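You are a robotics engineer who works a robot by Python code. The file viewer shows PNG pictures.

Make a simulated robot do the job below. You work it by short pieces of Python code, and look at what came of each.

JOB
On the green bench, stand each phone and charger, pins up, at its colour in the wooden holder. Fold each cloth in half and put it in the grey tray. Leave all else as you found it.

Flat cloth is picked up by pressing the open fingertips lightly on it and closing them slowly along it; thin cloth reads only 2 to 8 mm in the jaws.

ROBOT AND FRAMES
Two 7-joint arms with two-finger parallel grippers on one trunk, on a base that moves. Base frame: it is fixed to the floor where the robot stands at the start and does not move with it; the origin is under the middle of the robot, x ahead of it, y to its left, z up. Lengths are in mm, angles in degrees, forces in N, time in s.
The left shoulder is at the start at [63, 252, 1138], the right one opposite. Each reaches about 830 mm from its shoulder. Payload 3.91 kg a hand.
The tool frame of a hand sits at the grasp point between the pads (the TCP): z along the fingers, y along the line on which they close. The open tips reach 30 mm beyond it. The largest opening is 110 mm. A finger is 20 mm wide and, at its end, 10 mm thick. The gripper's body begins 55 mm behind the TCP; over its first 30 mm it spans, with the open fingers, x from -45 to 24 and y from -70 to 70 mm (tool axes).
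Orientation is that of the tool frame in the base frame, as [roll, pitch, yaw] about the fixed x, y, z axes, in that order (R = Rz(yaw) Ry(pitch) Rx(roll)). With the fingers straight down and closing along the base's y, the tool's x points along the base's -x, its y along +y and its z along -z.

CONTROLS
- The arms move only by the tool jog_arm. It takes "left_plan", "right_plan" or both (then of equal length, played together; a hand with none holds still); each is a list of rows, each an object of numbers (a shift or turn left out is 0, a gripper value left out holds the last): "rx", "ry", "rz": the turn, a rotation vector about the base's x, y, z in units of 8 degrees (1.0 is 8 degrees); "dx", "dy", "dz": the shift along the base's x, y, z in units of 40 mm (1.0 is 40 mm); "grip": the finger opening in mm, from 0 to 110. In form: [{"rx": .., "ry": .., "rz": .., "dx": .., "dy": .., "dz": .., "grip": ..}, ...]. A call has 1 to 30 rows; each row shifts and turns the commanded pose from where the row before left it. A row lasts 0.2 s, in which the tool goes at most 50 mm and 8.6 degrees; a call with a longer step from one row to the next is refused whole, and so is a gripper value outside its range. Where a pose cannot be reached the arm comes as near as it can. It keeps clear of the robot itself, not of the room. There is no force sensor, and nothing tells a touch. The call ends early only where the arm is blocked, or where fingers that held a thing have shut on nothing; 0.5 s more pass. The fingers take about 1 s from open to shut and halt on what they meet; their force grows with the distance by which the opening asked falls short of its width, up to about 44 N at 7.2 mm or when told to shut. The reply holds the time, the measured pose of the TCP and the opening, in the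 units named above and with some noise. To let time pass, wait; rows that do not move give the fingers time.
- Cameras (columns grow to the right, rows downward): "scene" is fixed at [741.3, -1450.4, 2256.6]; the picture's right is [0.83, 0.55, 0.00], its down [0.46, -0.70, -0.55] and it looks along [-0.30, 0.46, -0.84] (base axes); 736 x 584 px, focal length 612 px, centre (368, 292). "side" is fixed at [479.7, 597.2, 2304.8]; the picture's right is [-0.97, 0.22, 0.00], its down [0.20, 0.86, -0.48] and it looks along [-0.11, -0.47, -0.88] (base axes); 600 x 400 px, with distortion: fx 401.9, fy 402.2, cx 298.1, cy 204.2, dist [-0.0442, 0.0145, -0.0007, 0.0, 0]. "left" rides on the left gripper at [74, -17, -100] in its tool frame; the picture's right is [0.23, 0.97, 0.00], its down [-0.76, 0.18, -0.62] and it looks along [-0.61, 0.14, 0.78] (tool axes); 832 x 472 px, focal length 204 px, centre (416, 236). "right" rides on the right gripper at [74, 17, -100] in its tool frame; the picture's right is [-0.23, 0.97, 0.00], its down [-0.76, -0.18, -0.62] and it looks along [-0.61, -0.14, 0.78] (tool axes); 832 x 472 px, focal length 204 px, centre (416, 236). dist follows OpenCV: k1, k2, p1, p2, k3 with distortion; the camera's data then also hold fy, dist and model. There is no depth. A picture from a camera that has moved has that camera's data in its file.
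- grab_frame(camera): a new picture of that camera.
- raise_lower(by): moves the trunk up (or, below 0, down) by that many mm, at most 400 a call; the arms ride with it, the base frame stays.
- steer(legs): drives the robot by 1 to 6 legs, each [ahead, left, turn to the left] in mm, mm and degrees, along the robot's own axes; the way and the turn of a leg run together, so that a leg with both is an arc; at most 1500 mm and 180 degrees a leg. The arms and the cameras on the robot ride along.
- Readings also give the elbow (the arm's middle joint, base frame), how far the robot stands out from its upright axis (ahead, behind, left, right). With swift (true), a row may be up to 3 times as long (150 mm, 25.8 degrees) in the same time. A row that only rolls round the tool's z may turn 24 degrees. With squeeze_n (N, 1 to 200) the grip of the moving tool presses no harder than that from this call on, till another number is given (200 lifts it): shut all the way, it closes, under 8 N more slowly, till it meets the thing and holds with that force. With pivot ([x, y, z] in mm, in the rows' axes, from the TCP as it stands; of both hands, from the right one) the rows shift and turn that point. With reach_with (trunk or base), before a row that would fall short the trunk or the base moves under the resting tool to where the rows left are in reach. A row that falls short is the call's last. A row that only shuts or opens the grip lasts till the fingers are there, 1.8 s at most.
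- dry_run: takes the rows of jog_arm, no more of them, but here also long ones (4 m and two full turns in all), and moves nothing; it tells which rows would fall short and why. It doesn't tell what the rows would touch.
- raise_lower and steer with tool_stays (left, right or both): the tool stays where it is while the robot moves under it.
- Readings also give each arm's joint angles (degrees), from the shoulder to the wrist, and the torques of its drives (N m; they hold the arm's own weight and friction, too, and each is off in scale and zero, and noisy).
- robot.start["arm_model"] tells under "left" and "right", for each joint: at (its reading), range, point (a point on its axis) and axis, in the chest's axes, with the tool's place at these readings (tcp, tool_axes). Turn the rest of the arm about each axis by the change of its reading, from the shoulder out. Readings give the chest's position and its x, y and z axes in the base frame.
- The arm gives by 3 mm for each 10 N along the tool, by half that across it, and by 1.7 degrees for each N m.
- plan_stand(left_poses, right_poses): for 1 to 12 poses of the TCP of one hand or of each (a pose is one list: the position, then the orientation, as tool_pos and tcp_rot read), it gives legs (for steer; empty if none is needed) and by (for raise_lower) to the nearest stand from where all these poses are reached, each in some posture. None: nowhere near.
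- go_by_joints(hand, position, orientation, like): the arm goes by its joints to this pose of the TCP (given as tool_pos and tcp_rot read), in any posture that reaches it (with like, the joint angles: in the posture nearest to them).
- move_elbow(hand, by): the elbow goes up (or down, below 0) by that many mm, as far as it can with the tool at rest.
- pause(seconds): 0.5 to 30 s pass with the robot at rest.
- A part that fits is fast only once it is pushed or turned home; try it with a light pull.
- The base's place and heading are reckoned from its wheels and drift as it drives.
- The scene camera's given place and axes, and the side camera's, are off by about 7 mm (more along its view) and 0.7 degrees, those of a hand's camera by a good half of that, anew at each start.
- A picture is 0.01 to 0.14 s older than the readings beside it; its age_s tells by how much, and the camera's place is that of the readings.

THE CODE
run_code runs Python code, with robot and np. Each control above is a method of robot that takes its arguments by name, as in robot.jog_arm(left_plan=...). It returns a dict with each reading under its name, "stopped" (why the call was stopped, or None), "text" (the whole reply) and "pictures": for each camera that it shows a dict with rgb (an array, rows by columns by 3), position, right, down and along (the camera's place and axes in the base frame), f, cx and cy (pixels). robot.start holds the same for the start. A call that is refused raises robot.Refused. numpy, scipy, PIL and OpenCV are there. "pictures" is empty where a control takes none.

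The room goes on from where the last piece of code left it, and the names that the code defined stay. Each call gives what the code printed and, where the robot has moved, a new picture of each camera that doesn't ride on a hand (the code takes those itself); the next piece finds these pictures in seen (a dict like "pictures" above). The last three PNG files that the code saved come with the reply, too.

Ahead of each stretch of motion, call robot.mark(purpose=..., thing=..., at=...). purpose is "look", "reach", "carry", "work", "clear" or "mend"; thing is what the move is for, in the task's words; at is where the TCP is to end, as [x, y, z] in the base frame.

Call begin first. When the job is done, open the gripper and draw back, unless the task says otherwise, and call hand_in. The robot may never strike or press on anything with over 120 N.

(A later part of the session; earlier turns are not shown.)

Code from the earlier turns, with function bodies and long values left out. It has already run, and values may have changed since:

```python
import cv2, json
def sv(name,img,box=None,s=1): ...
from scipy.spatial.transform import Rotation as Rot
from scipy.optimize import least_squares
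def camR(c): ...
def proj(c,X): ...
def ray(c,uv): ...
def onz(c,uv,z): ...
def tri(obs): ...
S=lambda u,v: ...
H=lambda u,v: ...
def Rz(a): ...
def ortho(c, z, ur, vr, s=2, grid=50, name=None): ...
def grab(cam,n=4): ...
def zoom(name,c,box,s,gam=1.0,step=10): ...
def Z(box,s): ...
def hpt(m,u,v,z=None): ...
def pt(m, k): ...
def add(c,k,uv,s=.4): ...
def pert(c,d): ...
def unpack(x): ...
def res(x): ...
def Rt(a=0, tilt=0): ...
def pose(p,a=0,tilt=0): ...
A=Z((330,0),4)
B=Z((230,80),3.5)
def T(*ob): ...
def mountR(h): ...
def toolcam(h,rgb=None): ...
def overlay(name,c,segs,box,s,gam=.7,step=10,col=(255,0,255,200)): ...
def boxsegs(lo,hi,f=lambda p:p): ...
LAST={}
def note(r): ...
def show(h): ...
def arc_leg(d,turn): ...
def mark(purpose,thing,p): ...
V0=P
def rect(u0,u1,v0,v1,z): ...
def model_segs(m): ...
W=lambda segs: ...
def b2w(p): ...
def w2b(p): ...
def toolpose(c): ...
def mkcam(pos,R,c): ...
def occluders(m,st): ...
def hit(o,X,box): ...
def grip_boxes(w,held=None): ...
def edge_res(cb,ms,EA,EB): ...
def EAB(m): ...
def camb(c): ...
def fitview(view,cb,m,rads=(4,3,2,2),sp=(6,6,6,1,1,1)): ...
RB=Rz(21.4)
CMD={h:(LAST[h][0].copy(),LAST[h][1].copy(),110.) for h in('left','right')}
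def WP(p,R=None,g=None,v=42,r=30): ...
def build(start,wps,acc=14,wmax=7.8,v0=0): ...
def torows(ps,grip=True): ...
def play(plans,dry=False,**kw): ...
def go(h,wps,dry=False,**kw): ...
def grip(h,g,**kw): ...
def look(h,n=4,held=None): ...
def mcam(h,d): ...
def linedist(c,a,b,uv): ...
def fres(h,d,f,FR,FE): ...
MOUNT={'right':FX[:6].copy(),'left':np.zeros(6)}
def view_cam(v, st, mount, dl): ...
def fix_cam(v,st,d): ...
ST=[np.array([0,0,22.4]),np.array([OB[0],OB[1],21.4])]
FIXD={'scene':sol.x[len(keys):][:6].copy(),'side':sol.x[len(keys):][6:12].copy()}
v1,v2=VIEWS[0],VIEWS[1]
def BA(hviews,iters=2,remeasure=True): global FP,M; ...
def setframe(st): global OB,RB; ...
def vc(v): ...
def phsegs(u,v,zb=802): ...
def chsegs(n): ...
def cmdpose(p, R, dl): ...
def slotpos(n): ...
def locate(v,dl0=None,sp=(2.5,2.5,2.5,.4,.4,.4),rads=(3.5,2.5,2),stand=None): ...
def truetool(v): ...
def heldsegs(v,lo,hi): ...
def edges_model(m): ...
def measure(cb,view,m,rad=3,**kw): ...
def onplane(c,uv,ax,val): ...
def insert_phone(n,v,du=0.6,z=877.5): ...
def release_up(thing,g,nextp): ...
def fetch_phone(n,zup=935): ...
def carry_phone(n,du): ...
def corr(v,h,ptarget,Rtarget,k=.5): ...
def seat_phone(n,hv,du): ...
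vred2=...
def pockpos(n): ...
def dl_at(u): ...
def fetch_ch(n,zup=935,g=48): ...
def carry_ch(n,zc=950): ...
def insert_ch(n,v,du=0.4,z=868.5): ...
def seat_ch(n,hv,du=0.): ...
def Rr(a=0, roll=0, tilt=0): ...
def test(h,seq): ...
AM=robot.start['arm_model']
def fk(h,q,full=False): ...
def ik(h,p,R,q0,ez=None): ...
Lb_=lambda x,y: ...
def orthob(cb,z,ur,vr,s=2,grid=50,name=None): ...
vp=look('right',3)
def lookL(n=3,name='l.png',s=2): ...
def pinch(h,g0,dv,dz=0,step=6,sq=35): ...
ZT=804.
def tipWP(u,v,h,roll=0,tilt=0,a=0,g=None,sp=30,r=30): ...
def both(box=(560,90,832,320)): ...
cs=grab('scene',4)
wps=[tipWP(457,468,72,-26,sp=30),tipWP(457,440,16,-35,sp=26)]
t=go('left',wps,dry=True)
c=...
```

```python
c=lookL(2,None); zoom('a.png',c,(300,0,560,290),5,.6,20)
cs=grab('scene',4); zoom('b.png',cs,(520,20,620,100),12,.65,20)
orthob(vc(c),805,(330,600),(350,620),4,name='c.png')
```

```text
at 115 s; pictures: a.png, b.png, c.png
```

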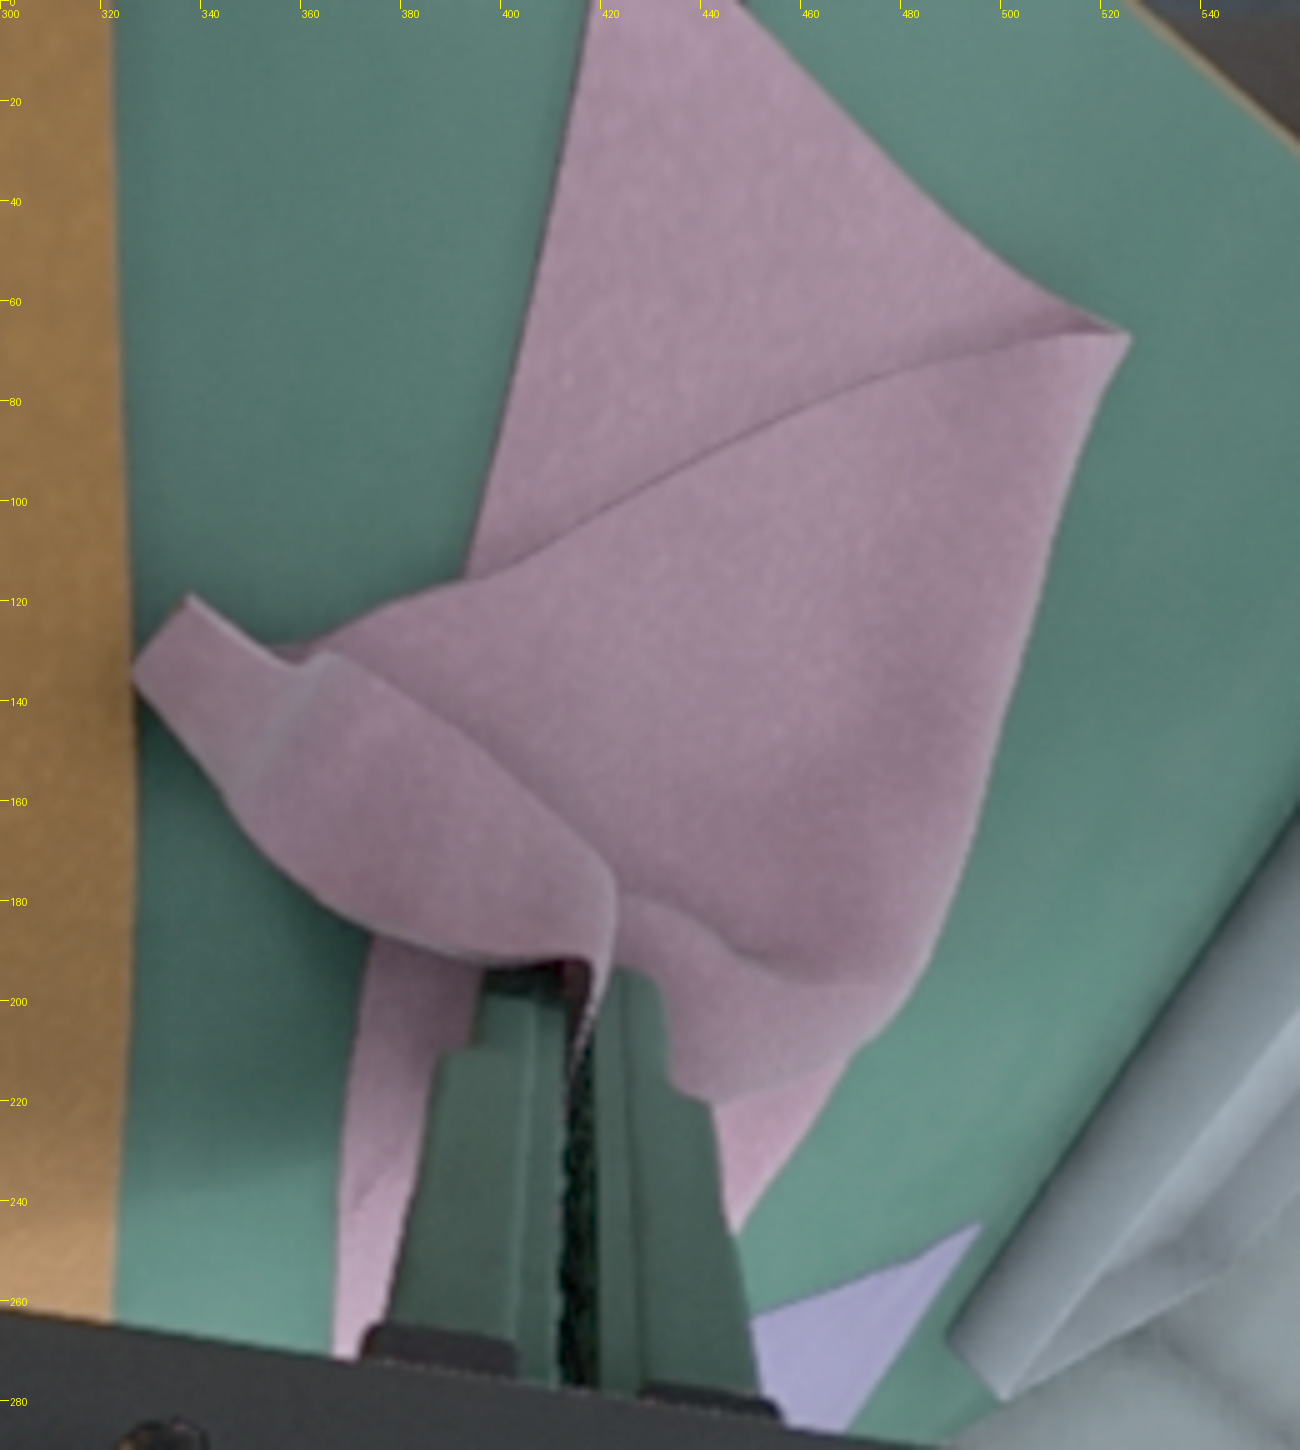

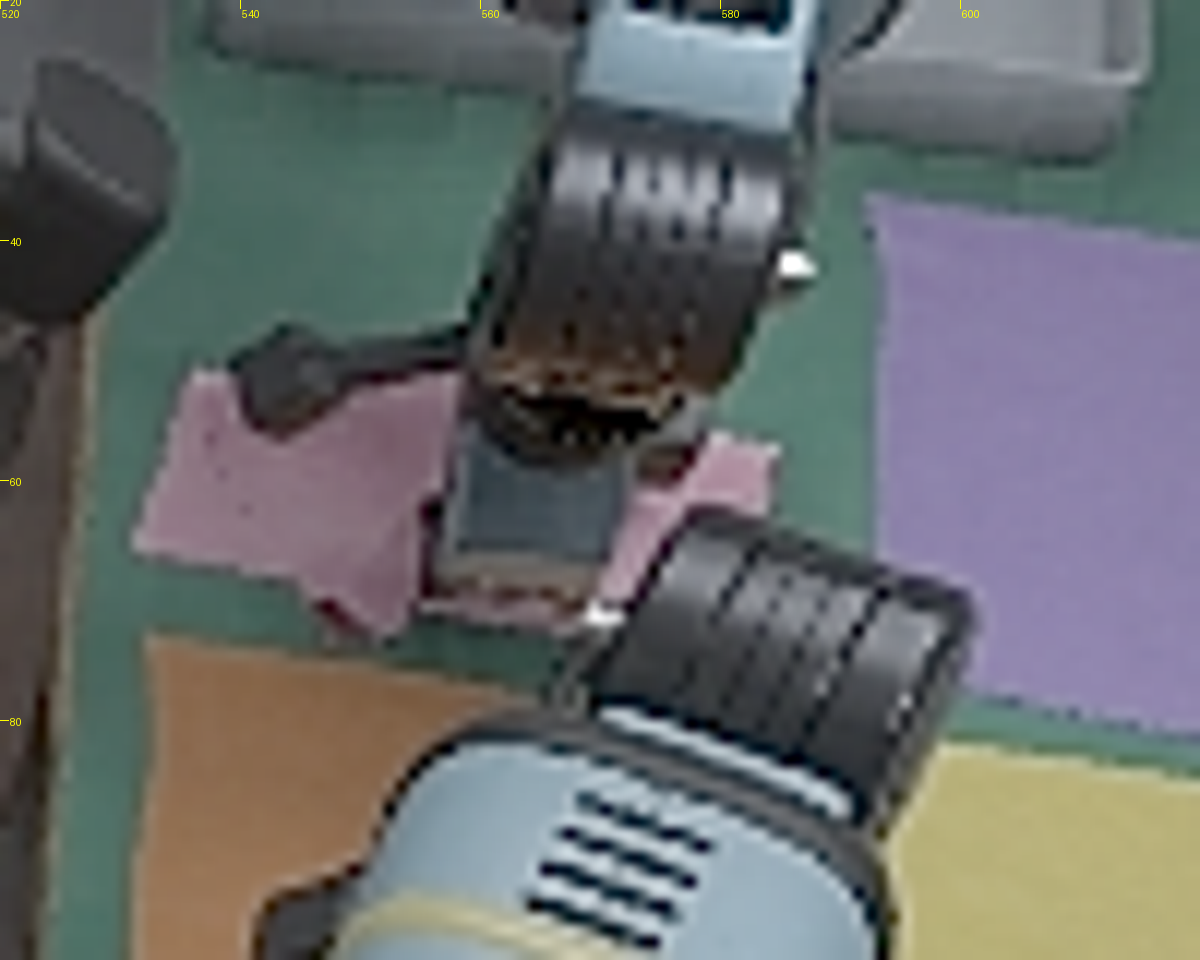

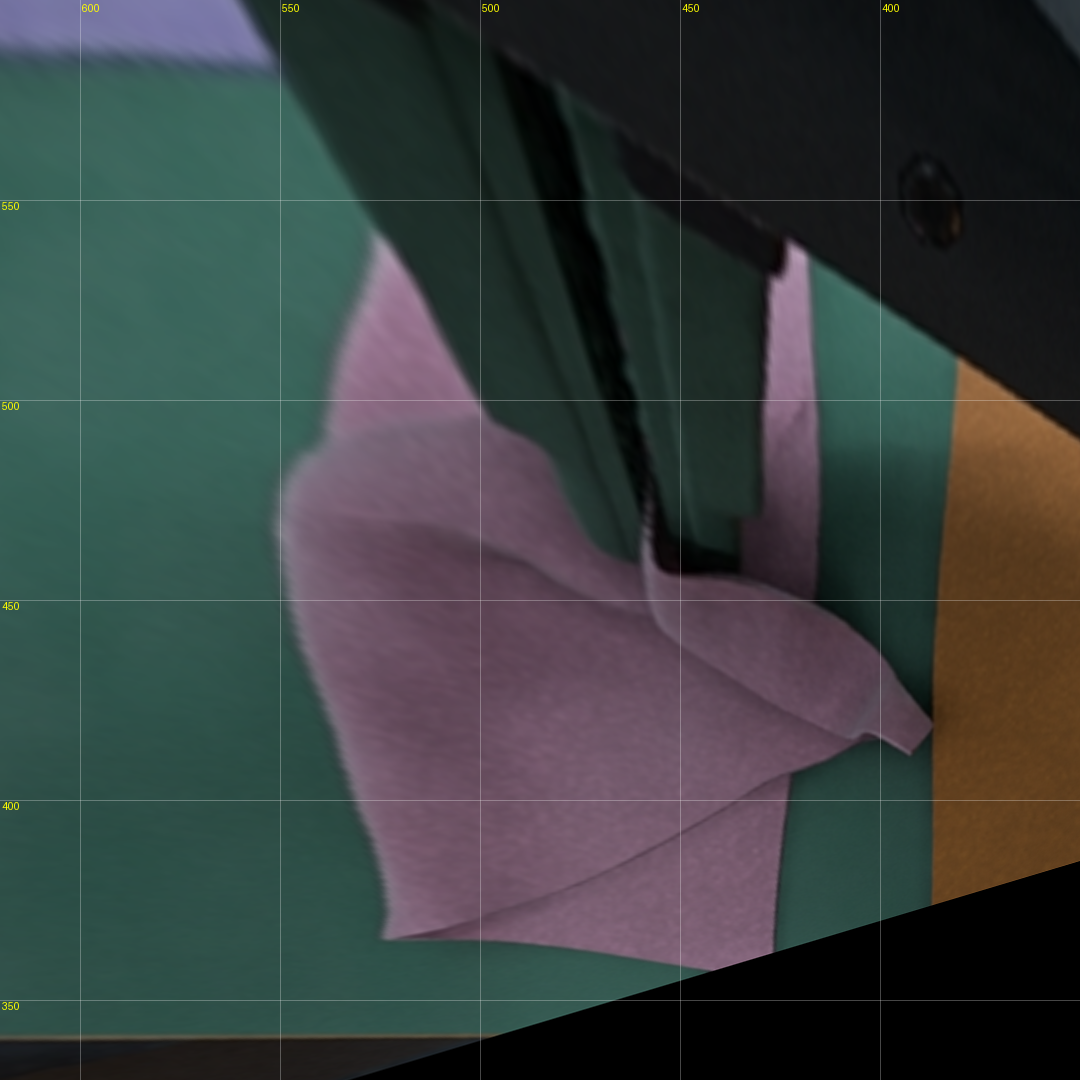

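```python
mark('clear','pink cloth',[457,440,935])
grip('left',24)
wps=[tipWP(457,418,40,-30,g=30,sp=20,r=15),tipWP(457,455,110,0,g=40,sp=36)]
print(go('left',wps,dry=True)); r=go('left',wps)
c=lookL(2,'l.png'); orthob(vc(c),805,(330,600),(350,620),4,name='c.png')
```

```text
left bench [456.6 422.7 844.8] rot [35.2, 0.1, 0.14] w 24.4 q [-50.9, 144.9, 45.1, 127.4, 76.7, -89.3, 93.1] elb [ 443.9  558.8 1185.9] stopped None
every row is in reach
rows 9 t 117.7 err [-0.7  0.   0.1] left bench [456.3 455.  944.1] rot [0.2, 0.2, -0.16] w 39.4 q [-30.6, 107.4, 51.1, 134.4, 92.1, -78.7, 58.8] elb [ 275.9  697.2 1193.9] stopped None
at 118 s; pictures: scene, side, l.png, c.png
```

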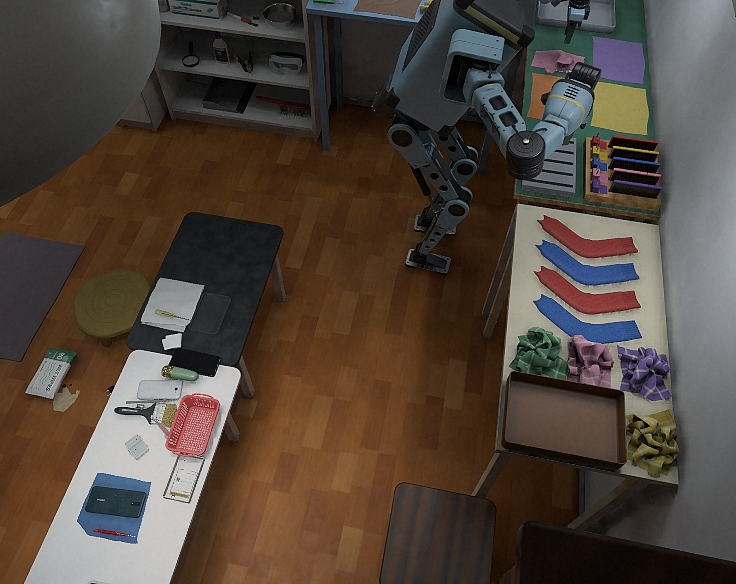

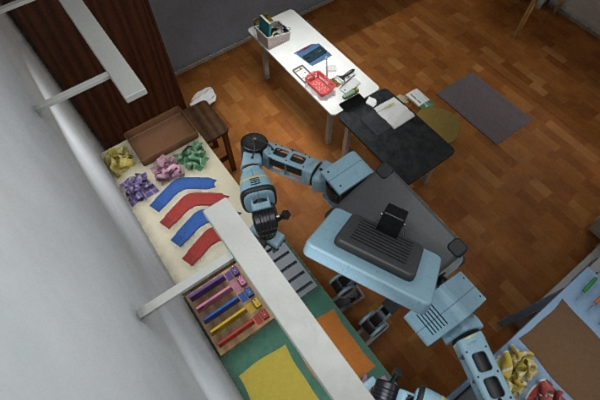

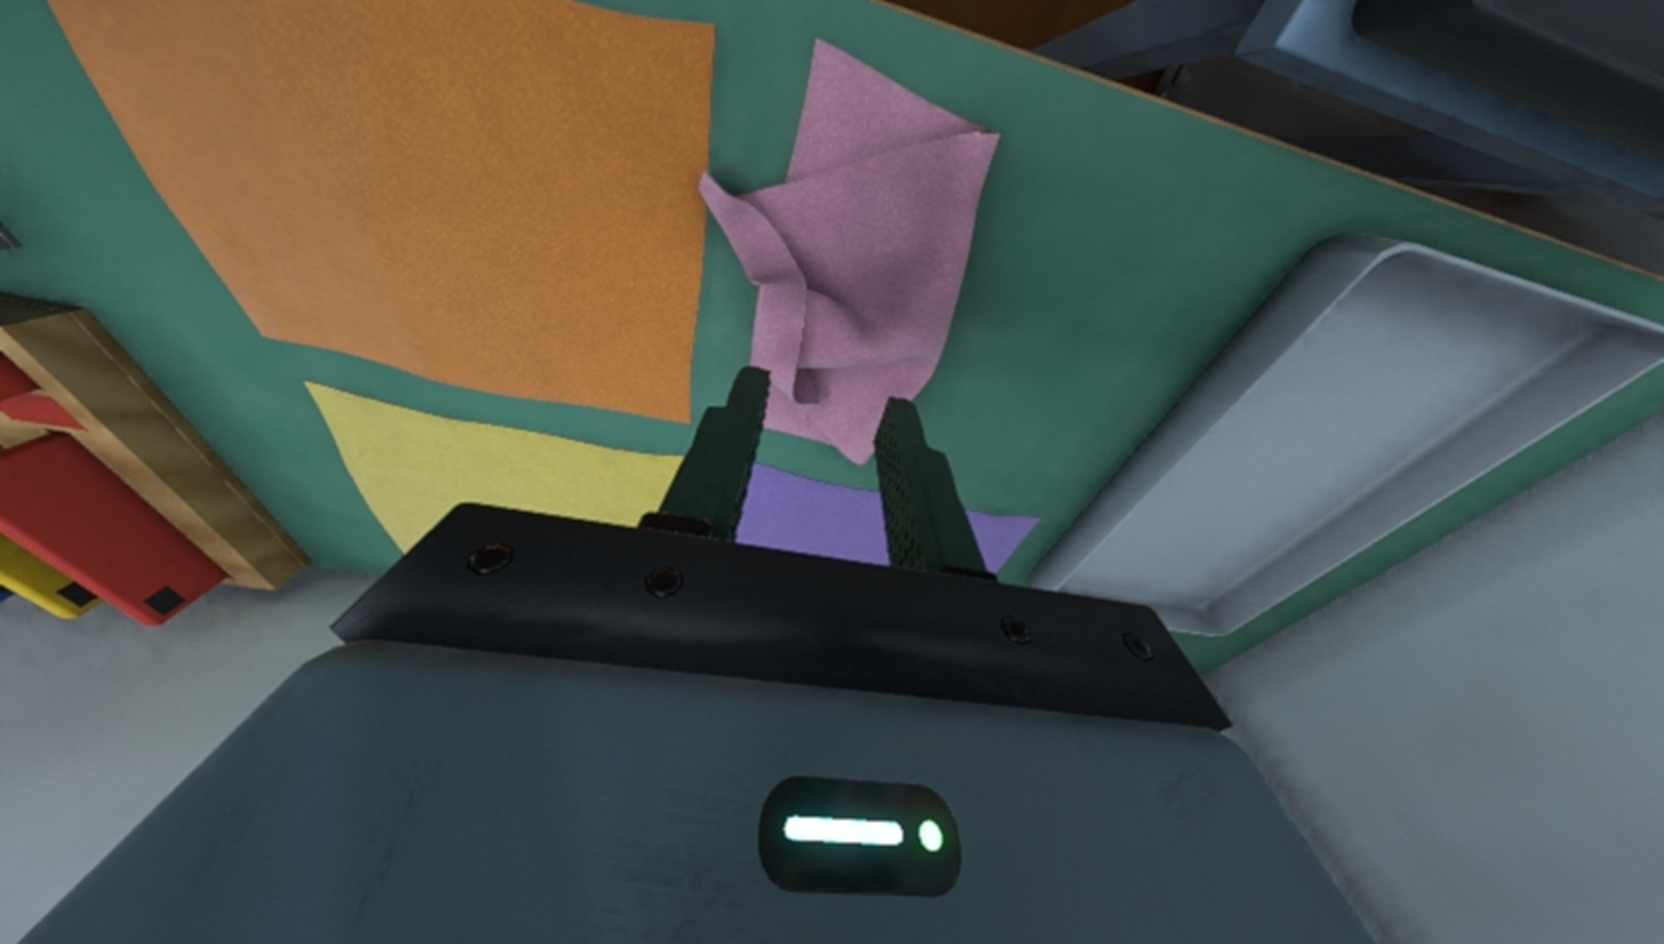

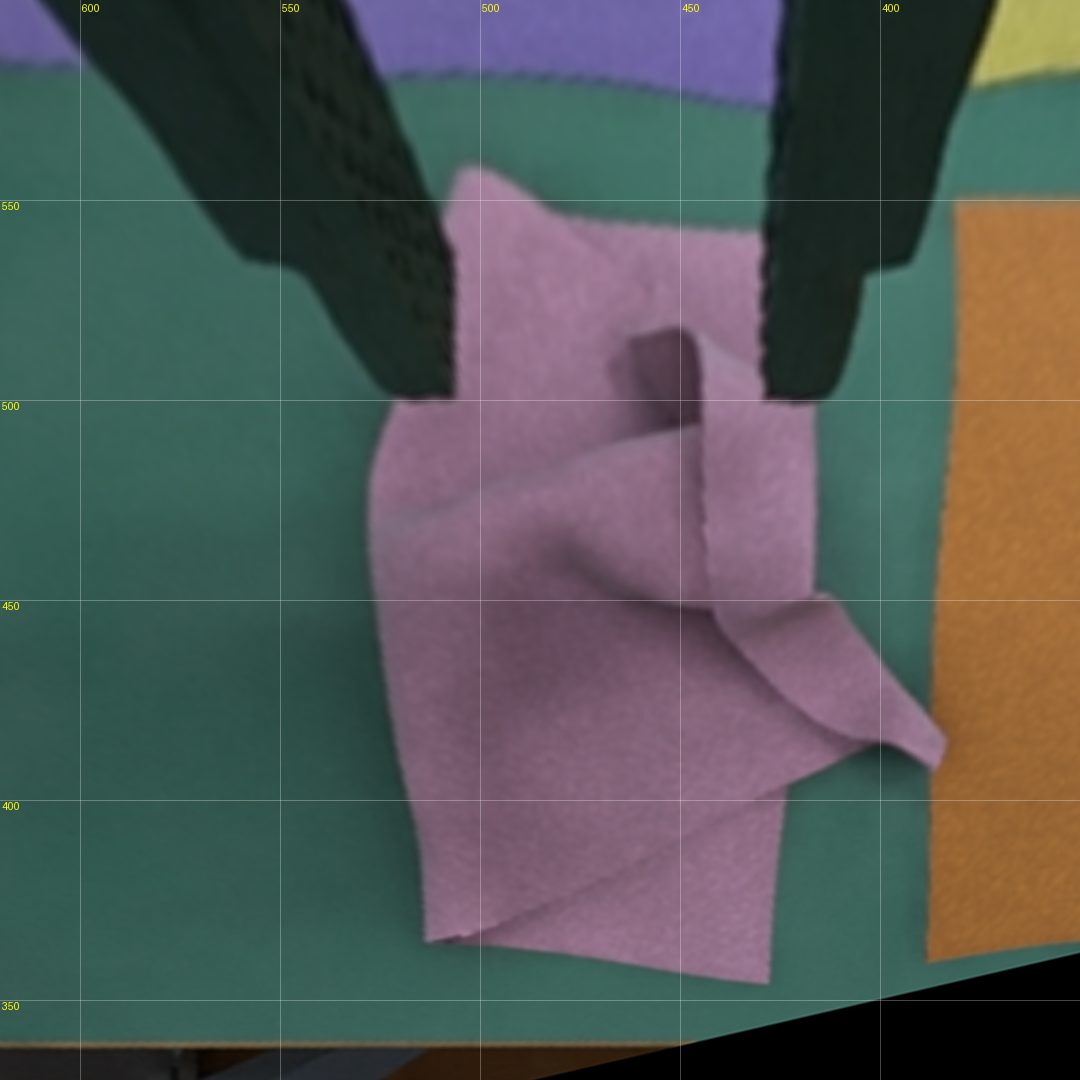

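```python
cs0=fix_cam(V0['scene'],[0,0,0],FIXD['scene']); cd0=fix_cam(V0['side'],[0,0,0],FIXD['side'])
def mirror(c):
    S_=np.diag([1,-1,1.]); return c['position']@S_,S_
def sym(uvR,uvL):
    A_=np.zeros((3,3));b=np.zeros(3); S_=np.diag([1,-1,1.])
    for p,d in [(cs0['position'],ray(cs0,uvR)),(cd0['position']@S_,ray(cd0,uvL)@S_)]:
        Mx=np.eye(3)-np.outer(d,d);A_+=Mx;b+=Mx@p
    return np.linalg.solve(A_,b)
print('torso back bottom',sym(A(45,430),B(785,575)),'back top',sym(A(270,70),B(715,440)),'front top',sym(A(500,320),B(470,535)))
print('torso front bottom',onplane(cs0,A(240,615),1,-185),'hip',onplane(cs0,A(110,585),1,-160),onplane(cs0,A(70,540),1,-150),'knee',onplane(cs0,A(320,940),1,-150))
# wall: far edge of the bench and foot of the wall
cb=vc(vred2); print('bench far edge',onz(cb,H(1100,455),800),onz(cb,H(1500,385),800))
zoom('a.png',vred2,(440,170,832,290),4,.8,20)
CH0=dict(p=np.array([45.6,0,1147.]),R=np.array([[0.8936,0,-0.4489],[0,1,0],[0.4489,0,0.8936]]).T)
def fkc(h,q):
    a=AM[h]; R=np.eye(3); t=np.zeros(3); pts_=[]
    for p,ax,d in zip(a['point'],a['axis'],np.array(q)-a['at']):
        pts_.append(R@p+t); Rj=cv2.Rodrigues(np.radians(d)*np.array(ax)/np.linalg.norm(ax))[0]; t=t+R@(p-Rj@p); R=R@Rj
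    return R@a['tcp']+t,R@np.array(a['tool_axes']).T,np.array(pts_)
def ikb(h,stand,tip,Rb,q0=None):
    Rs=Rz(stand[2]); CR=Rs@CH0['R']; Cp=Rs@CH0['p']+[stand[0],stand[1],0]
    p=(np.array(tip)-30*Rb[:,2]-Cp)@CR; R=CR.T@Rb; rg=np.array(AM[h]['range'])
    if q0 is None: q0=np.array([105,30,-86,100,-95,88,-100.]) if h=='right' else np.array([100,30,-86,100,85,-85,50.])
    def f(q):
        pp,RR,E_=fkc(h,q); return np.r_[pp-p,200*cv2.Rodrigues(RR@R.T)[0].ravel(),.01*(q-q0)]
    s=least_squares(f,np.clip(q0,rg[:,0]+5,rg[:,1]-5),bounds=(rg[:,0]+4,rg[:,1]-4),max_nfev=40); E_=fkc(h,s.x)[2]@CR.T+Cp
    return s.x,np.linalg.norm(s.fun[:6]),E_
def Rb(a=0,roll=0,tilt=0): return RB.T@Rr(a,roll,tilt)
print(Rb(0,0,20)[:,2])
TASK={'pink':[('right',[520,487,804],Rb()),('left',[397,487,804],Rb(0,0,28))],
'purple':[('right',[750,533,804],Rb(0,0,12)),('left',[602,533,804],Rb(0,0,32))],
'tray1':[('right',[585,845,925],Rb(0,-25,0)),('left',[435,845,925],Rb(0,-25,22))],
'tray2':[('right',[585,725,818],Rb(0,-40,0)),('left',[435,725,818],Rb(0,-40,22))],
'orange':[('right',[532,257,804],Rb()),('left',[382,257,804],Rb(0,0,22))],
'yellow':[('right',[750,257,804],Rb(0,0,12)),('left',[602,257,804],Rb(0,0,32))]}
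def evalstand(st,names):
    for n in names:
        for h,tip,R in TASK[n]:
            q,e,E_=ikb(h,st,tip,R); print(' ',n,h,np.round(q),'err',round(e),'elb',np.round(E_[3]))
for st in [(150,370,30),(120,330,35),(150,300,30)]: print(st); evalstand(st,list(TASK))
```

```text
torso back bottom [-213.2 -159.3  900.2] back top [ -14.2 -159.  1293.4] front top [ 171.6 -143.5 1167.8]
torso front bottom [  -0.9 -185.   830.4] hip [-146.9 -160.   764.5] [-195.5 -150.   782.5] knee [  86.8 -150.   430.7]
bench far edge [788.6 149.3 800. ] [787.  332.5 800. ]
[ 0.3  0.  -0.9]
(150, 370, 30)
  pink right [  97.   30.  -90.  119. -110.   90.  -60.] err 0 elb [ 649.  207. 1037.]
  pink left [  89.   11. -105.  138.   29. -100.   94.] err 0 elb [314. 794. 977.]
  purple right [ 108.   26.  -97.   81. -109.   78.  -91.] err 0 elb [ 657.  235. 1086.]
  purple left [ 94.  10. -93. 104.  37. -76.  69.] err 0 elb [ 330.  799. 1010.]
  tray1 right [112. -17. -82.  39. -99.  68. -94.] err 0 elb [ 534.  448. 1116.]
  tray1 left [109.  59. -88. 134.  52. -90.  39.] err 0 elb [ 112.  952. 1114.]
  tray2 right [  88.   16.  -78.   89. -126.   54.  -77.] err 0 elb [613. 276. 986.]
  tray2 left [ 104.   27. -113.  131.   32. -110.   70.] err 0 elb [ 274.  880. 1060.]
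  orange right [  98.   74.  -99.  140. -109.   78.  -82.] err 26 elb [ 585.  -29. 1095.]
  orange left [  30.  -19.  -90.  108.  -18. -111.   51.] err 21 elb [162. 510. 834.]
  yellow right [  99.   72.  -91.  114. -114.   73. -103.] err 0 elb [ 593.  -20. 1097.]
  yellow left [ 75. -19. -90.  87.  19. -79.  70.] err 59 elb [345. 616. 936.]
(120, 330, 35)
  pink right [  98.   32.  -89.  113. -108.   88.  -63.] err 0 elb [ 634.  201. 1044.]
  pink left [  95.   14. -104.  133.   33.  -89.   86.] err 0 elb [ 244.  791. 1007.]
  purple right [ 106.   26.  -92.   73. -110.   79.  -95.] err 0 elb [ 636.  238. 1076.]
  purple left [ 97.   7. -93.  93.  43. -68.  59.] err 0 elb [ 279.  760. 1022.]
  tray1 right [ 115.  -19.  -90.   24.  -86.   63. -103.] err 9 elb [ 488.  447. 1129.]
  tray1 left [111.  51. -88. 119.  53. -84.  30.] err 0 elb [  79.  902. 1114.]
  tray2 right [  91.   17.  -79.   82. -121.   50.  -80.] err 0 elb [ 598.  276. 1001.]
  tray2 left [ 106.   26. -111.  122.   31. -100.   60.] err 0 elb [ 206.  847. 1071.]
  orange right [  97.   75.  -96.  140. -111.   79.  -77.] err 11 elb [ 585.  -34. 1095.]
  orange left [  51.  -19.  -93.  108.    7. -111.   64.] err 13 elb [208. 532. 860.]
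  yellow right [ 103.   72.  -94.  110. -113.   72. -102.] err 0 elb [ 596.  -19. 1104.]
  yellow left [ 78. -19. -90.  84.  23. -73.  65.] err 60 elb [302. 598. 949.]
(150, 300, 30)
  pink right [ 101.   18.  -93.  106. -106.   87.  -62.] err 0 elb [ 640.  204. 1049.]
  pink left [  96.   24. -108.  140.   31.  -90.   90.] err 11 elb [ 279.  789. 1017.]
  purple right [ 108.   13.  -96.   64. -107.   77.  -95.] err 0 elb [ 636.  239. 1082.]
  purple left [ 93.  20. -90. 106.  39. -72.  61.] err 0 elb [ 293.  773. 1011.]
  tray1 right [114. -19. -90.  38. -92.  55. -93.] err 49 elb [ 526.  384. 1122.]
  tray1 left [107.  66. -84. 126.  53. -82.  27.] err 0 elb [  70.  883. 1114.]
  tray2 right [  94.    3.  -83.   71. -119.   48.  -81.] err 0 elb [ 594.  276. 1010.]
  tray2 left [ 103.   41. -111.  131.   26. -101.   59.] err 0 elb [ 207.  850. 1066.]
  orange right [  95.   60.  -94.  140. -113.   84.  -68.] err 3 elb [ 622.  -33. 1066.]
  orange left [  82.  -19. -105.  116.   37. -108.  100.] err 0 elb [360. 555. 957.]
  yellow right [ 102.   61.  -93.  110. -114.   76.  -97.] err 0 elb [ 627.  -33. 1089.]
  yellow left [ 81. -19. -90.  86.  25. -86.  70.] err 11 elb [362. 555. 960.]
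at 118 s; pictures: a.png
```

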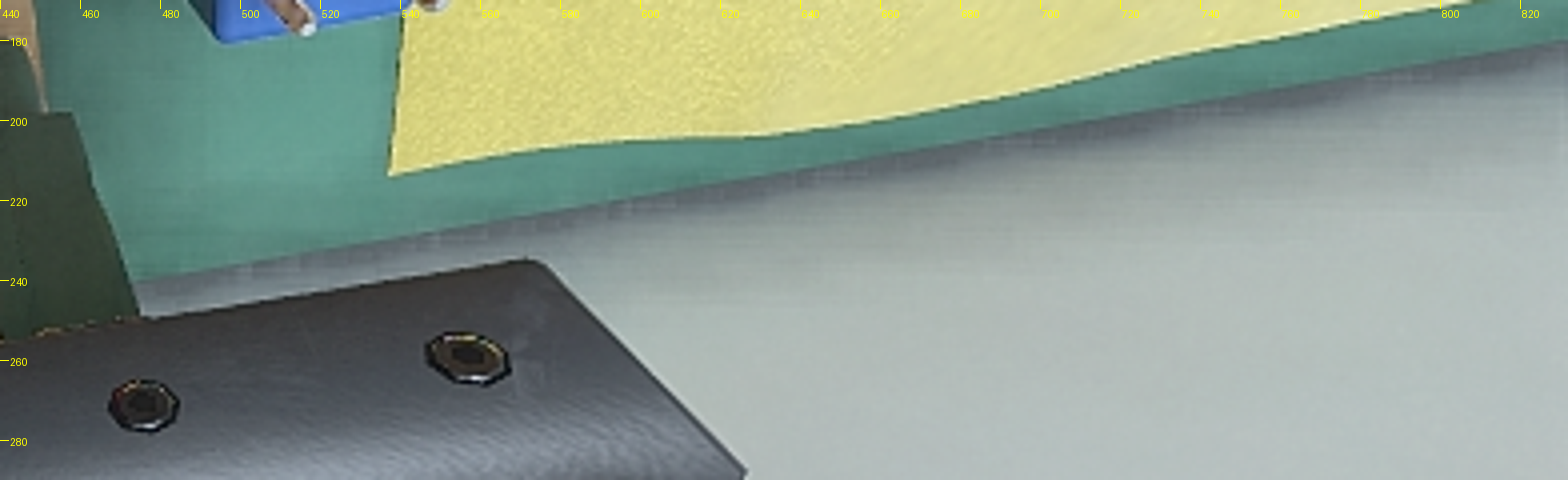

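```python
import itertools,time
TASK['tray1']=[('right',[585,848,935],Rb(0,-35,0)),('left',[435,848,935],Rb(0,-35,22))]
TASK['tray2']=[('right',[585,742,818],Rb(0,-30,0)),('left',[435,742,818],Rb(0,-30,22))]
TASK['pinkup']=[('right',[532,533,950],Rb()),('left',[382,533,950],Rb(0,0,22))]
TASK['purpleup']=[('right',[700,560,950],Rb(0,0,8)),('left',[552,560,950],Rb(0,0,28))]
TASK['orangeup']=[('right',[545,280,950],Rb()),('left',[395,280,950],Rb(0,0,22))]
TASK['yellowup']=[('right',[700,280,950],Rb(0,0,8)),('left',[552,280,950],Rb(0,0,28))]
def geo(st,h,tip,R):
    s=1 if h=='left' else -1; Rs=Rz(st[2]); sh=Rs@[63,s*252,1138]+[st[0],st[1],0]; w=np.array(tip)-220*R[:,2]; d=(w-sh)@Rs; D=np.linalg.norm(d)
    al=np.degrees(np.arccos(np.clip((334**2+D*D-309**2)/(2*334*D),-1,1))); j2=s*np.degrees(np.arctan2(d[1],d[0]))+al
    wr=(w-[st[0],st[1],0])@Rs; chest=wr[0]-(wr[2]-830)*.5
    ev=sh[1]+334*np.sin(np.radians(st[2]+s*j2))
    return D,j2,chest,ev
def score(st,names):
    m=[]
    for n in names:
        for h,tip,R in TASK[n]:
            D,j2,ch,ev=geo(st,h,tip,R); m+=[(D-215,n,h,'near'),(630-D,n,h,'far'),((j2+23)*3,n,h,'j2lo'),((88-j2)*3,n,h,'j2hi'),(ch-70,n,h,'chest'),(950-ev,n,h,'wall')]
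    return sorted(m)[:3]
for names in (['pink','pinkup','purple','purpleup','tray1','tray2'],['orange','orangeup','yellow','yellowup'],list(TASK)):
    res_=sorted([(score(st,names),st) for st in itertools.product(range(60,200,10),range(60,420,10),range(0,56,4))],key=lambda a:-a[0][0][0])
    print(names)
    for a in res_[:4]: print(a[1],[(round(x[0]),)+x[1:] for x in a[0]])
```

```text
['pink', 'pinkup', 'purple', 'purpleup', 'tray1', 'tray2']
(180, 270, 52) [(48, 'tray1', 'right', 'far'), (49, 'pinkup', 'left', 'chest'), (49, 'purple', 'left', 'j2lo')]
(170, 270, 52) [(45, 'tray1', 'right', 'far'), (45, 'purple', 'left', 'j2lo'), (55, 'pinkup', 'left', 'chest')]
(190, 270, 52) [(43, 'pinkup', 'left', 'chest'), (50, 'tray1', 'right', 'far'), (53, 'purple', 'left', 'j2lo')]
(160, 290, 48) [(42, 'pinkup', 'left', 'chest'), (42, 'tray1', 'right', 'far'), (49, 'purple', 'left', 'j2lo')]
['orange', 'orangeup', 'yellow', 'yellowup']
(100, 70, 32) [(60, 'orangeup', 'left', 'chest'), (62, 'yellow', 'right', 'far'), (66, 'yellow', 'left', 'j2lo')]
(90, 80, 32) [(58, 'yellow', 'left', 'j2lo'), (60, 'yellow', 'right', 'far'), (63, 'orangeup', 'left', 'chest')]
(110, 60, 36) [(58, 'yellow', 'left', 'j2lo'), (61, 'orangeup', 'left', 'chest'), (80, 'yellow', 'right', 'far')]
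(110, 60, 32) [(56, 'orangeup', 'left', 'chest'), (62, 'yellow', 'right', 'far'), (69, 'orangeup', 'left', 'near')]
['pink', 'purple', 'tray1', 'tray2', 'orange', 'yellow', 'pinkup', 'purpleup', 'orangeup', 'yellowup']
(80, 370, 20) [(-45, 'yellow', 'left', 'j2lo'), (-44, 'orangeup', 'left', 'chest'), (-44, 'tray1', 'right', 'j2lo')]
(70, 370, 20) [(-48, 'yellow', 'left', 'j2lo'), (-47, 'tray1', 'right', 'far'), (-42, 'tray1', 'right', 'j2lo')]
(120, 190, 52) [(-48, 'yellow', 'left', 'j2lo'), (-47, 'tray1', 'right', 'far'), (-43, 'orangeup', 'left', 'chest')]
(80, 350, 24) [(-48, 'orangeup', 'left', 'chest'), (-48, 'yellow', 'left', 'j2lo'), (-42, 'tray1', 'right', 'far')]
at 118 s; pictures: none, as the robot has not moved
```

```python
def base_now():
    x,y,t=LAST['r']['robot x, y, heading']; p=w2b([x,y,0]); return np.array([p[0],p[1],t-ST[-1][2]])
def step_to(st,**kw):
    b=base_now(); d=np.array([st[0]-b[0],st[1]-b[1],0])@Rz(b[2]); leg=arc_leg(d,st[2]-b[2]); print('leg',np.round(leg,1))
    r=note(robot.steer(legs=[leg],**kw)); print('base',base_now(),r['stopped'],r['time_s'])
    for h in('left','right'): CMD[h]=(LAST[h][0].copy(),LAST[h][1].copy(),CMD[h][2]); show(h)
    ST.append(ST[-1].copy()); return r
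YS=(108,72,33); TS=(165,290,47)
print(base_now(),[(round(x[0]),)+x[1:] for x in score(YS,['orange','orangeup','yellow','yellowup'])],[(round(x[0]),)+x[1:] for x in score(TS,['pink','pinkup','purple','purpleup','tray1','tray2'])])
mark('reach','orange cloth',[543,33,1000])
r=step_to(YS); print(r['text'])
vr=look('right',3); sv('r.png',vr['rgb'],None,2); vl=lookL(3)
```

```text
[ 93.5 139.2  -0.6] [(53, 'orangeup', 'left', 'chest'), (64, 'yellow', 'left', 'j2lo'), (73, 'yellow', 'right', 'far')] [(38, 'pinkup', 'left', 'chest'), (40, 'tray1', 'right', 'far'), (55, 'purple', 'left', 'j2lo')]
leg [ -4.9 -69.5  33.6]
base [107.7  69.5  31.8] None 119.8
left bench [244.6 532.  944.1] rot [0.3, 0.2, 32.34] w 39.4 q [-30.7, 107.7, 51.1, 134.2, 92.1, -78.7, 58.9] elb [ -37.2  639.3 1194.8] stopped None
right bench [ 548.7   21.6 1000. ] rot [0.0, 0.1, 52.54] w 36.5 q [111.2, 67.1, -74.1, 137.3, -82.9, 99.1, -130.2] elb [ 584.2 -280.3 1138.1] stopped None
time_s: 119.8
left_tool_pos: [35.6, 585.8, 944.1]
left_tcp_rot: [179.7, -0.2, -126.1]
left_gripper_width: 39.4
left_joint angles: [-30.7, 107.7, 51.1, 134.2, 92.1, -78.7, 58.9]
left_joint torques: [8.63, 6.64, 6.59, -0.71, 0.04, -0.02, -0.04]
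left_elbow: [-265.9, 582.0, 1194.8]
right_tool_pos: [506.0, 222.8, 1000.0]
right_tcp_rot: [180.0, -0.1, -105.9]
right_gripper_width: 36.5
right_joint angles: [111.2, 67.1, -74.1, 137.3, -82.9, 99.1, -130.2]
right_joint torques: [11.15, 1.3, 8.04, -0.96, -0.04, -0.18, -0.16]
right_elbow: [649.9, -44.9, 1138.1]
trunk travel left (down, up): [-406.0, 108.0]
robot x, y, heading: [78.2, 105.3, 53.4]
stands out: [410.0, 290.0, 640.0, 610.0]
chest position: [107.2, 141.4, 1152.1]
chest axes: [[0.535, 0.7206, -0.4411], [-0.8029, 0.5962, 0.0002], [0.2631, 0.354, 0.8975]]
at 120 s; pictures: scene, side, r.png, l.png
```

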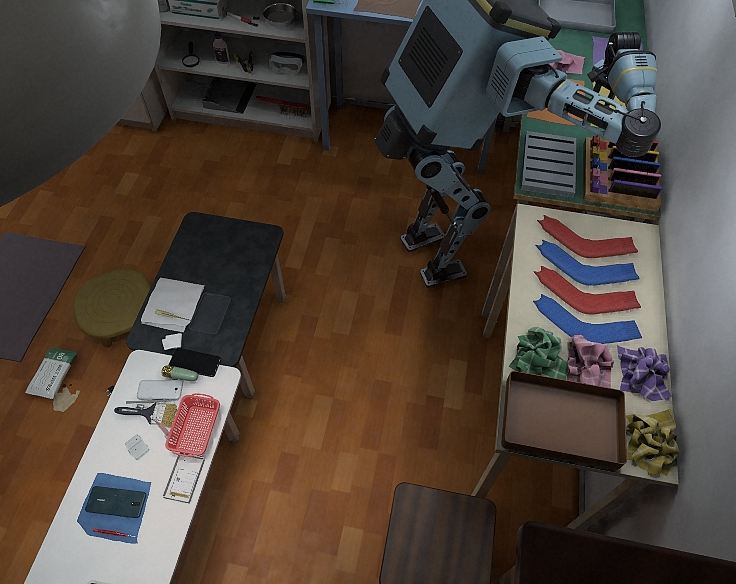

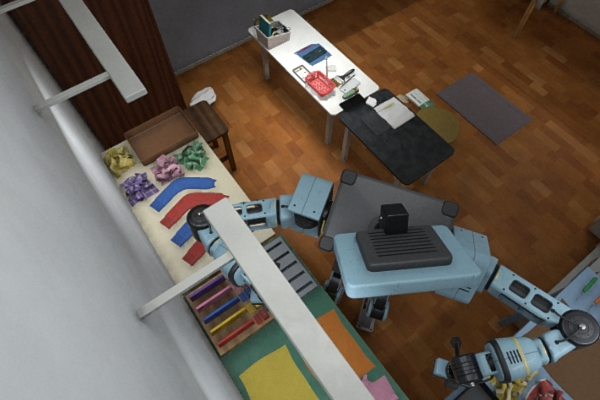

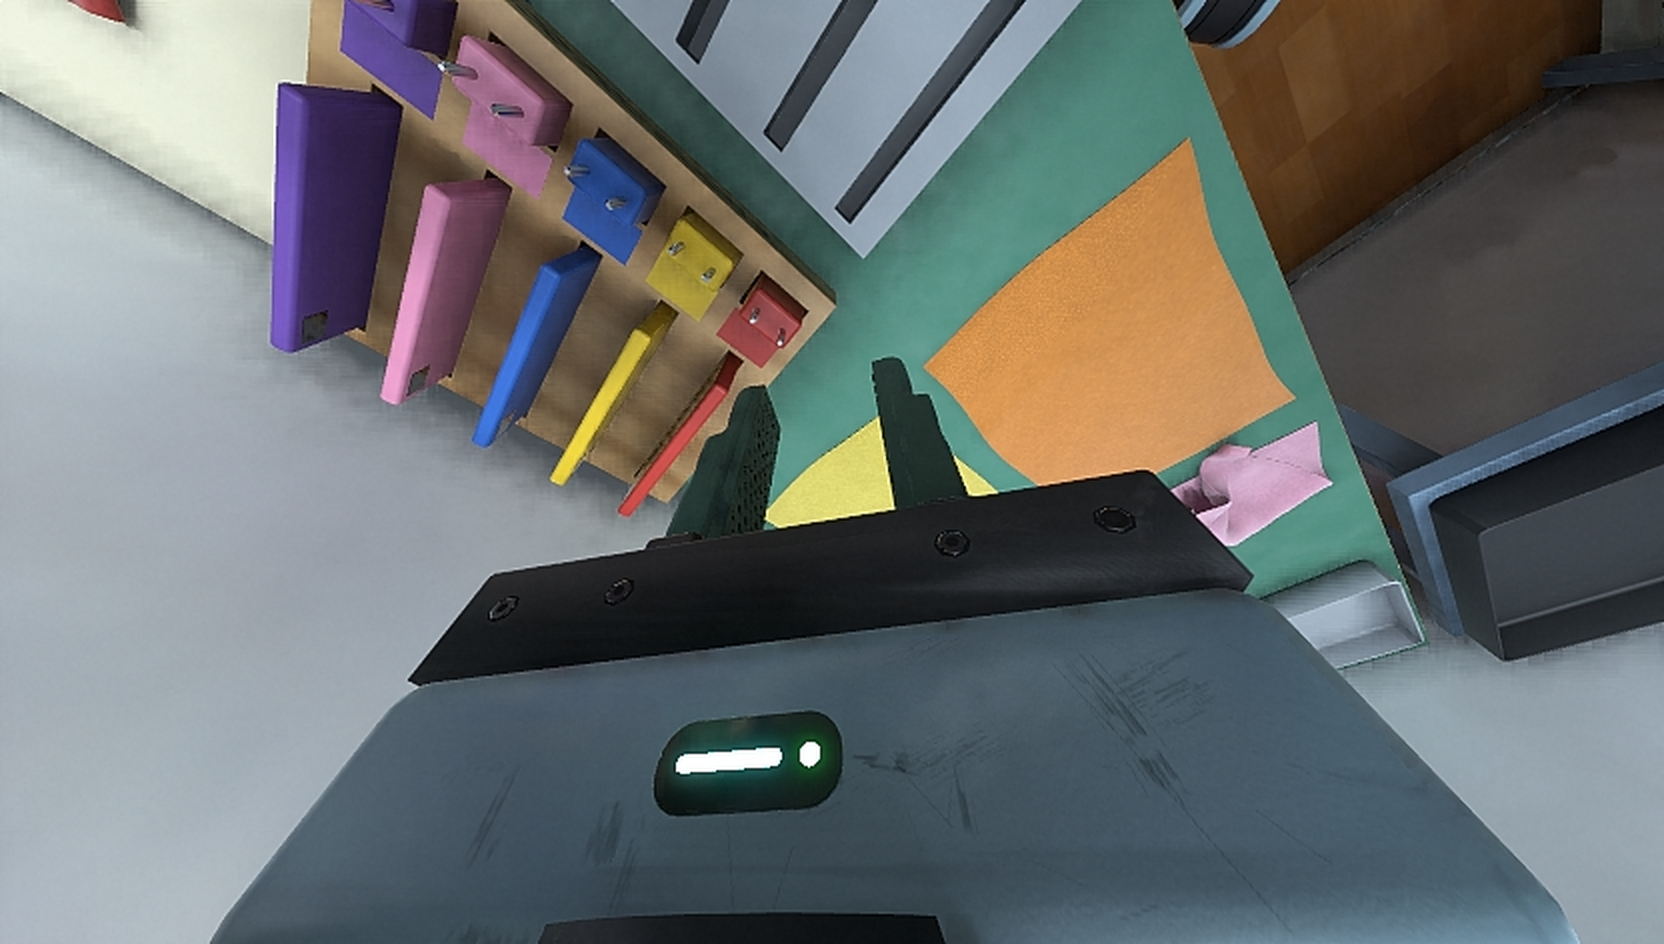

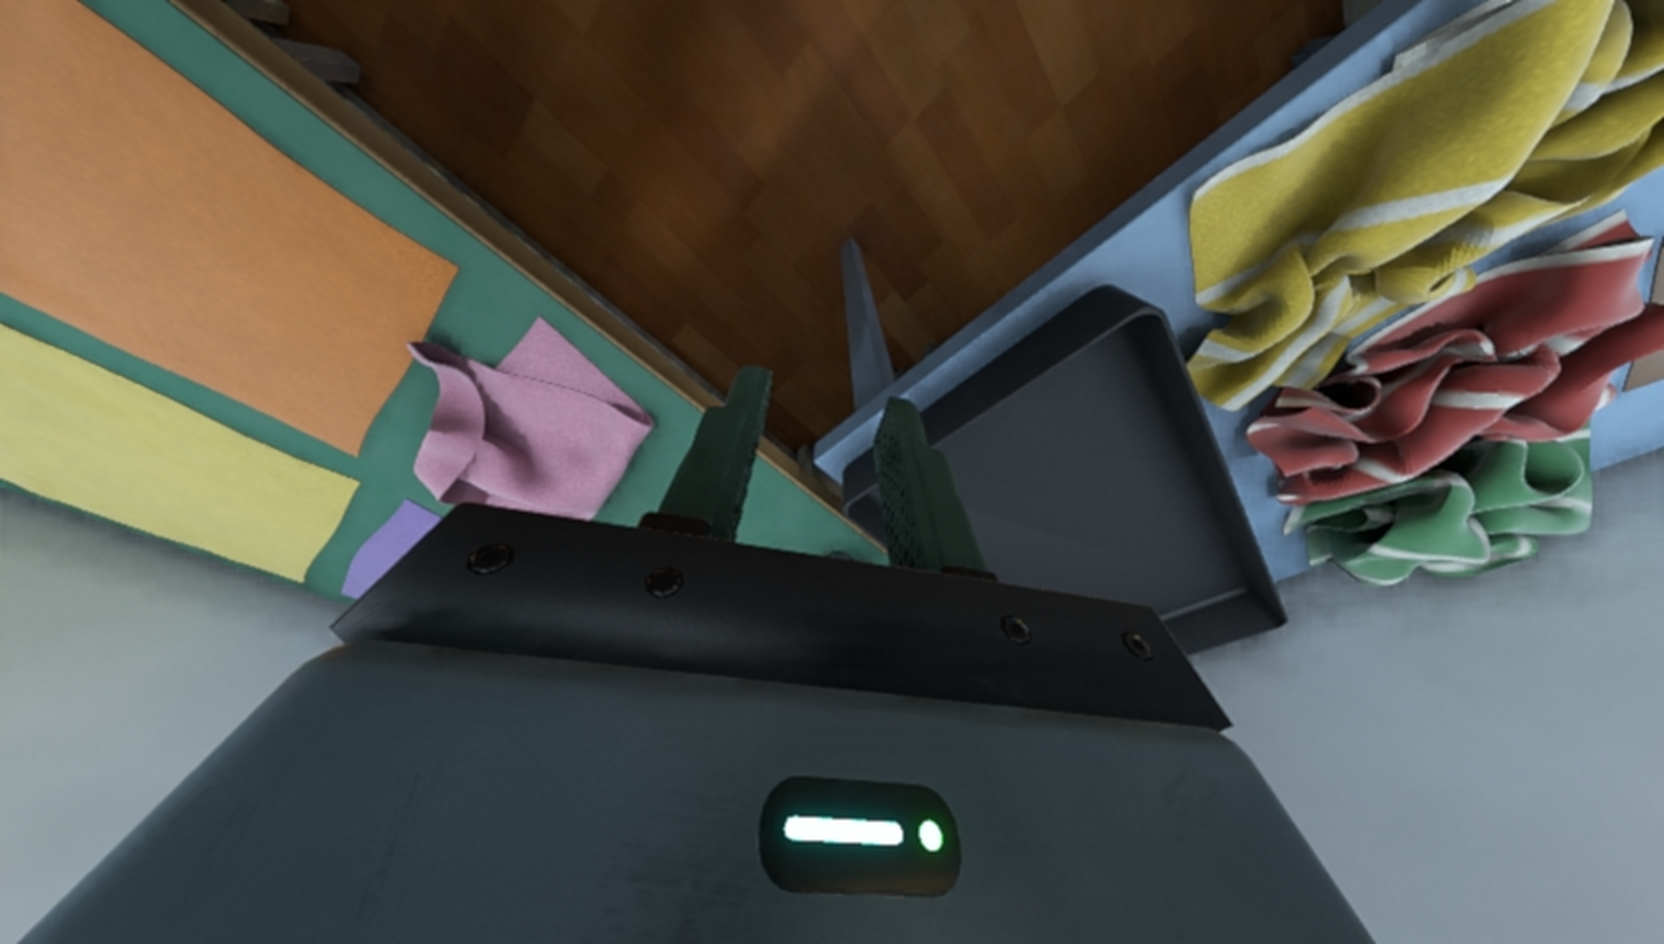

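```python
def register(obs):
    def f(st): return np.concatenate([proj(view_cam(v,st,MOUNT[v['name']],np.zeros(6)),X)-np.array(uv) for v,X,uv in obs])
    s=least_squares(f,ST[-1],loss='soft_l1'); print('stand',ST[-1],'->',s.x,'res',np.round(s.fun,1)); ST[-1]=s.x; setframe(s.x)
    for v,_,_ in obs: v['stand']=len(ST)-1; v['dl']=np.zeros(6)
    print('base',base_now())
cb=vc(v1); O_nr=onz(cb,H(851,61),801); O_nl=onz(vc(vp),H(1616,261),801); print(O_nr,O_nl)
register([(vr,[547.8,133,801],H(923,368)),(vr,O_nr,H(1189,137)),(vr,O_nl,H(1296,398)),(vr,[521.4,40.1,826.4],H(863,258)),(vr,[551.7,45.2,832.3],H(836,305)),(vr,[781.1,45.2,832.3],H(669,502)),(vl,O_nl,H(459,268)),(vl,[553,380.5,801],H(359,456))])
locate(vr,np.zeros(6))
def tipP(tip,R): return b2w(np.array(tip,float))-30*R[:,2]
TL=18
qs=np.array(LAST['r']['left_joint angles']); Rl=Rr(0,0,TL); pl=tipP([386,262,890],Rl)
for ez in (1080,1130):
  qg,e=ik('left',pl,Rl,np.array([100,10,-95,125,55,-90,90.]),ez); print(qg,e)
  for t in np.linspace(0,1,9):
    p,R,E_=fk('left',qs+t*(qg-qs),True); print(w2b(p),w2b(E_[3]),np.round(R[:,2]@RB,2))
```

```text
[355.7 140.4 801. ] [360.9 388.1 801. ]
stand [ 3.6  1.1 21.6] -> [ 0.7  1.7 20. ] res [-0.  -0.9 -0.7 -0.2  0.3 -0.   0.3  0.1  0.4  0.2 -1.   0.9  0.8 -0.2 -0.7  0.4]
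base [108.2  70.8  33.4]
edges 116 med 0.07 inl 0.98 dl [-1.19, -0.88, -0.19, 0.25, -0.23, 0.13] sd [0.37, 0.43, 0.49, 0.14, 0.12, 0.05]
[104.9  19.9 -90.2 134.9  61.8 -91.7  80.2] 0.0006992091076470921
[232.7 537.  943.9] [ -51.6  636.5 1195. ] [-0.  0. -1.]
[194.9 571.2 934.6] [-111.1  619.6 1169.8] [ 0.  0. -1.]
[182.2 570.3 910.8] [-142.1  603.8 1116.8] [ 0.1 -0.1 -1. ]
[204.5 540.9 885.3] [-135.4  594.4 1052.3] [ 0.2 -0.2 -1. ]
[254.  489.5 873.8] [-89.9 592.3 995.5] [ 0.2 -0.3 -0.9]
[310.2 423.1 882.3] [-14.  594.5 963.9] [ 0.3 -0.3 -0.9]
[352.3 351.9 902.3] [ 77.8 594.5 968. ] [ 0.3 -0.3 -0.9]
[371.9 291.8 917.4] [ 168.3  585.2 1009.2] [ 0.3 -0.2 -0.9]
[376.7 262.  918.5] [ 242.   560.5 1080. ] [ 0.3  0.  -0.9]
[114.5  19.2 -98.1 134.9  64.8 -83.   84.6] 0.0007039656092220557
[232.7 537.  943.9] [ -51.6  636.5 1195. ] [-0.  0. -1.]
[198.1 570.  935.8] [-111.9  619.2 1170. ] [ 0. -0. -1.]
[191.2 566.8 913.5] [-141.5  604.1 1115.8] [ 0.1 -0.1 -1. ]
[220.7 533.9 891.5] [-130.3  596.7 1050.9] [ 0.2 -0.2 -0.9]
[275.5 477.5 886.2] [-78.6 597.7 997.4] [ 0.3 -0.3 -0.9]
[331.  405.4 900.4] [  3.1 602.5 973.9] [ 0.3 -0.4 -0.9]
[366.2 330.9 920.5] [ 97.4 603.2 990.6] [ 0.3 -0.4 -0.9]
[376.8 275.2 927.9] [ 184.8  591.5 1046.1] [ 0.3 -0.2 -0.9]
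[376.7 262.  918.5] [ 249.6  561.4 1129.8] [ 0.3  0.  -0.9]
at 120 s; pictures: none, as the robot has not moved
```

```python
def by_joints(h,p,R,q):
    r=note(robot.go_by_joints(hand=h,position=[float(x) for x in p],orientation=[float(x) for x in Rot.from_matrix(R).as_euler('xyz',degrees=True)],like=[float(x) for x in q])); CMD[h]=(np.array(p),R,CMD[h][2]); show(h); print(r['time_s']); return r
pl=tipP([388,259,895],Rl); qg,e=ik('left',pl,Rl,np.array([105,20,-92,135,62,-88,82.]),1115)
mark('reach','orange cloth',w2b(pl)); r=by_joints('left',pl,Rl,qg)
vl=lookL(3); vl['stand']=len(ST)-1
orthob(vc(vl),803,(320,800),(80,560),2.2,name='a.png')
def TW(tip,R,g=None,v=42,r=30): return dict(p=tipP(tip,R),R=R,g=g,v=v,r=r)
wr=[TW([533,259,870],Rr(),40)]
print(go('right',wr,dry=True))
```

```text
left bench [378.7 258.7 923.8] rot [-0.0, -18.0, -0.11] w 39.4 q [109.5, 19.0, -92.8, 134.4, 64.2, -88.4, 82.1] elb [ 248.6  558.9 1104.1] stopped None
125.7
every row is in reach
at 126 s; pictures: scene, side, l.png, a.png
```

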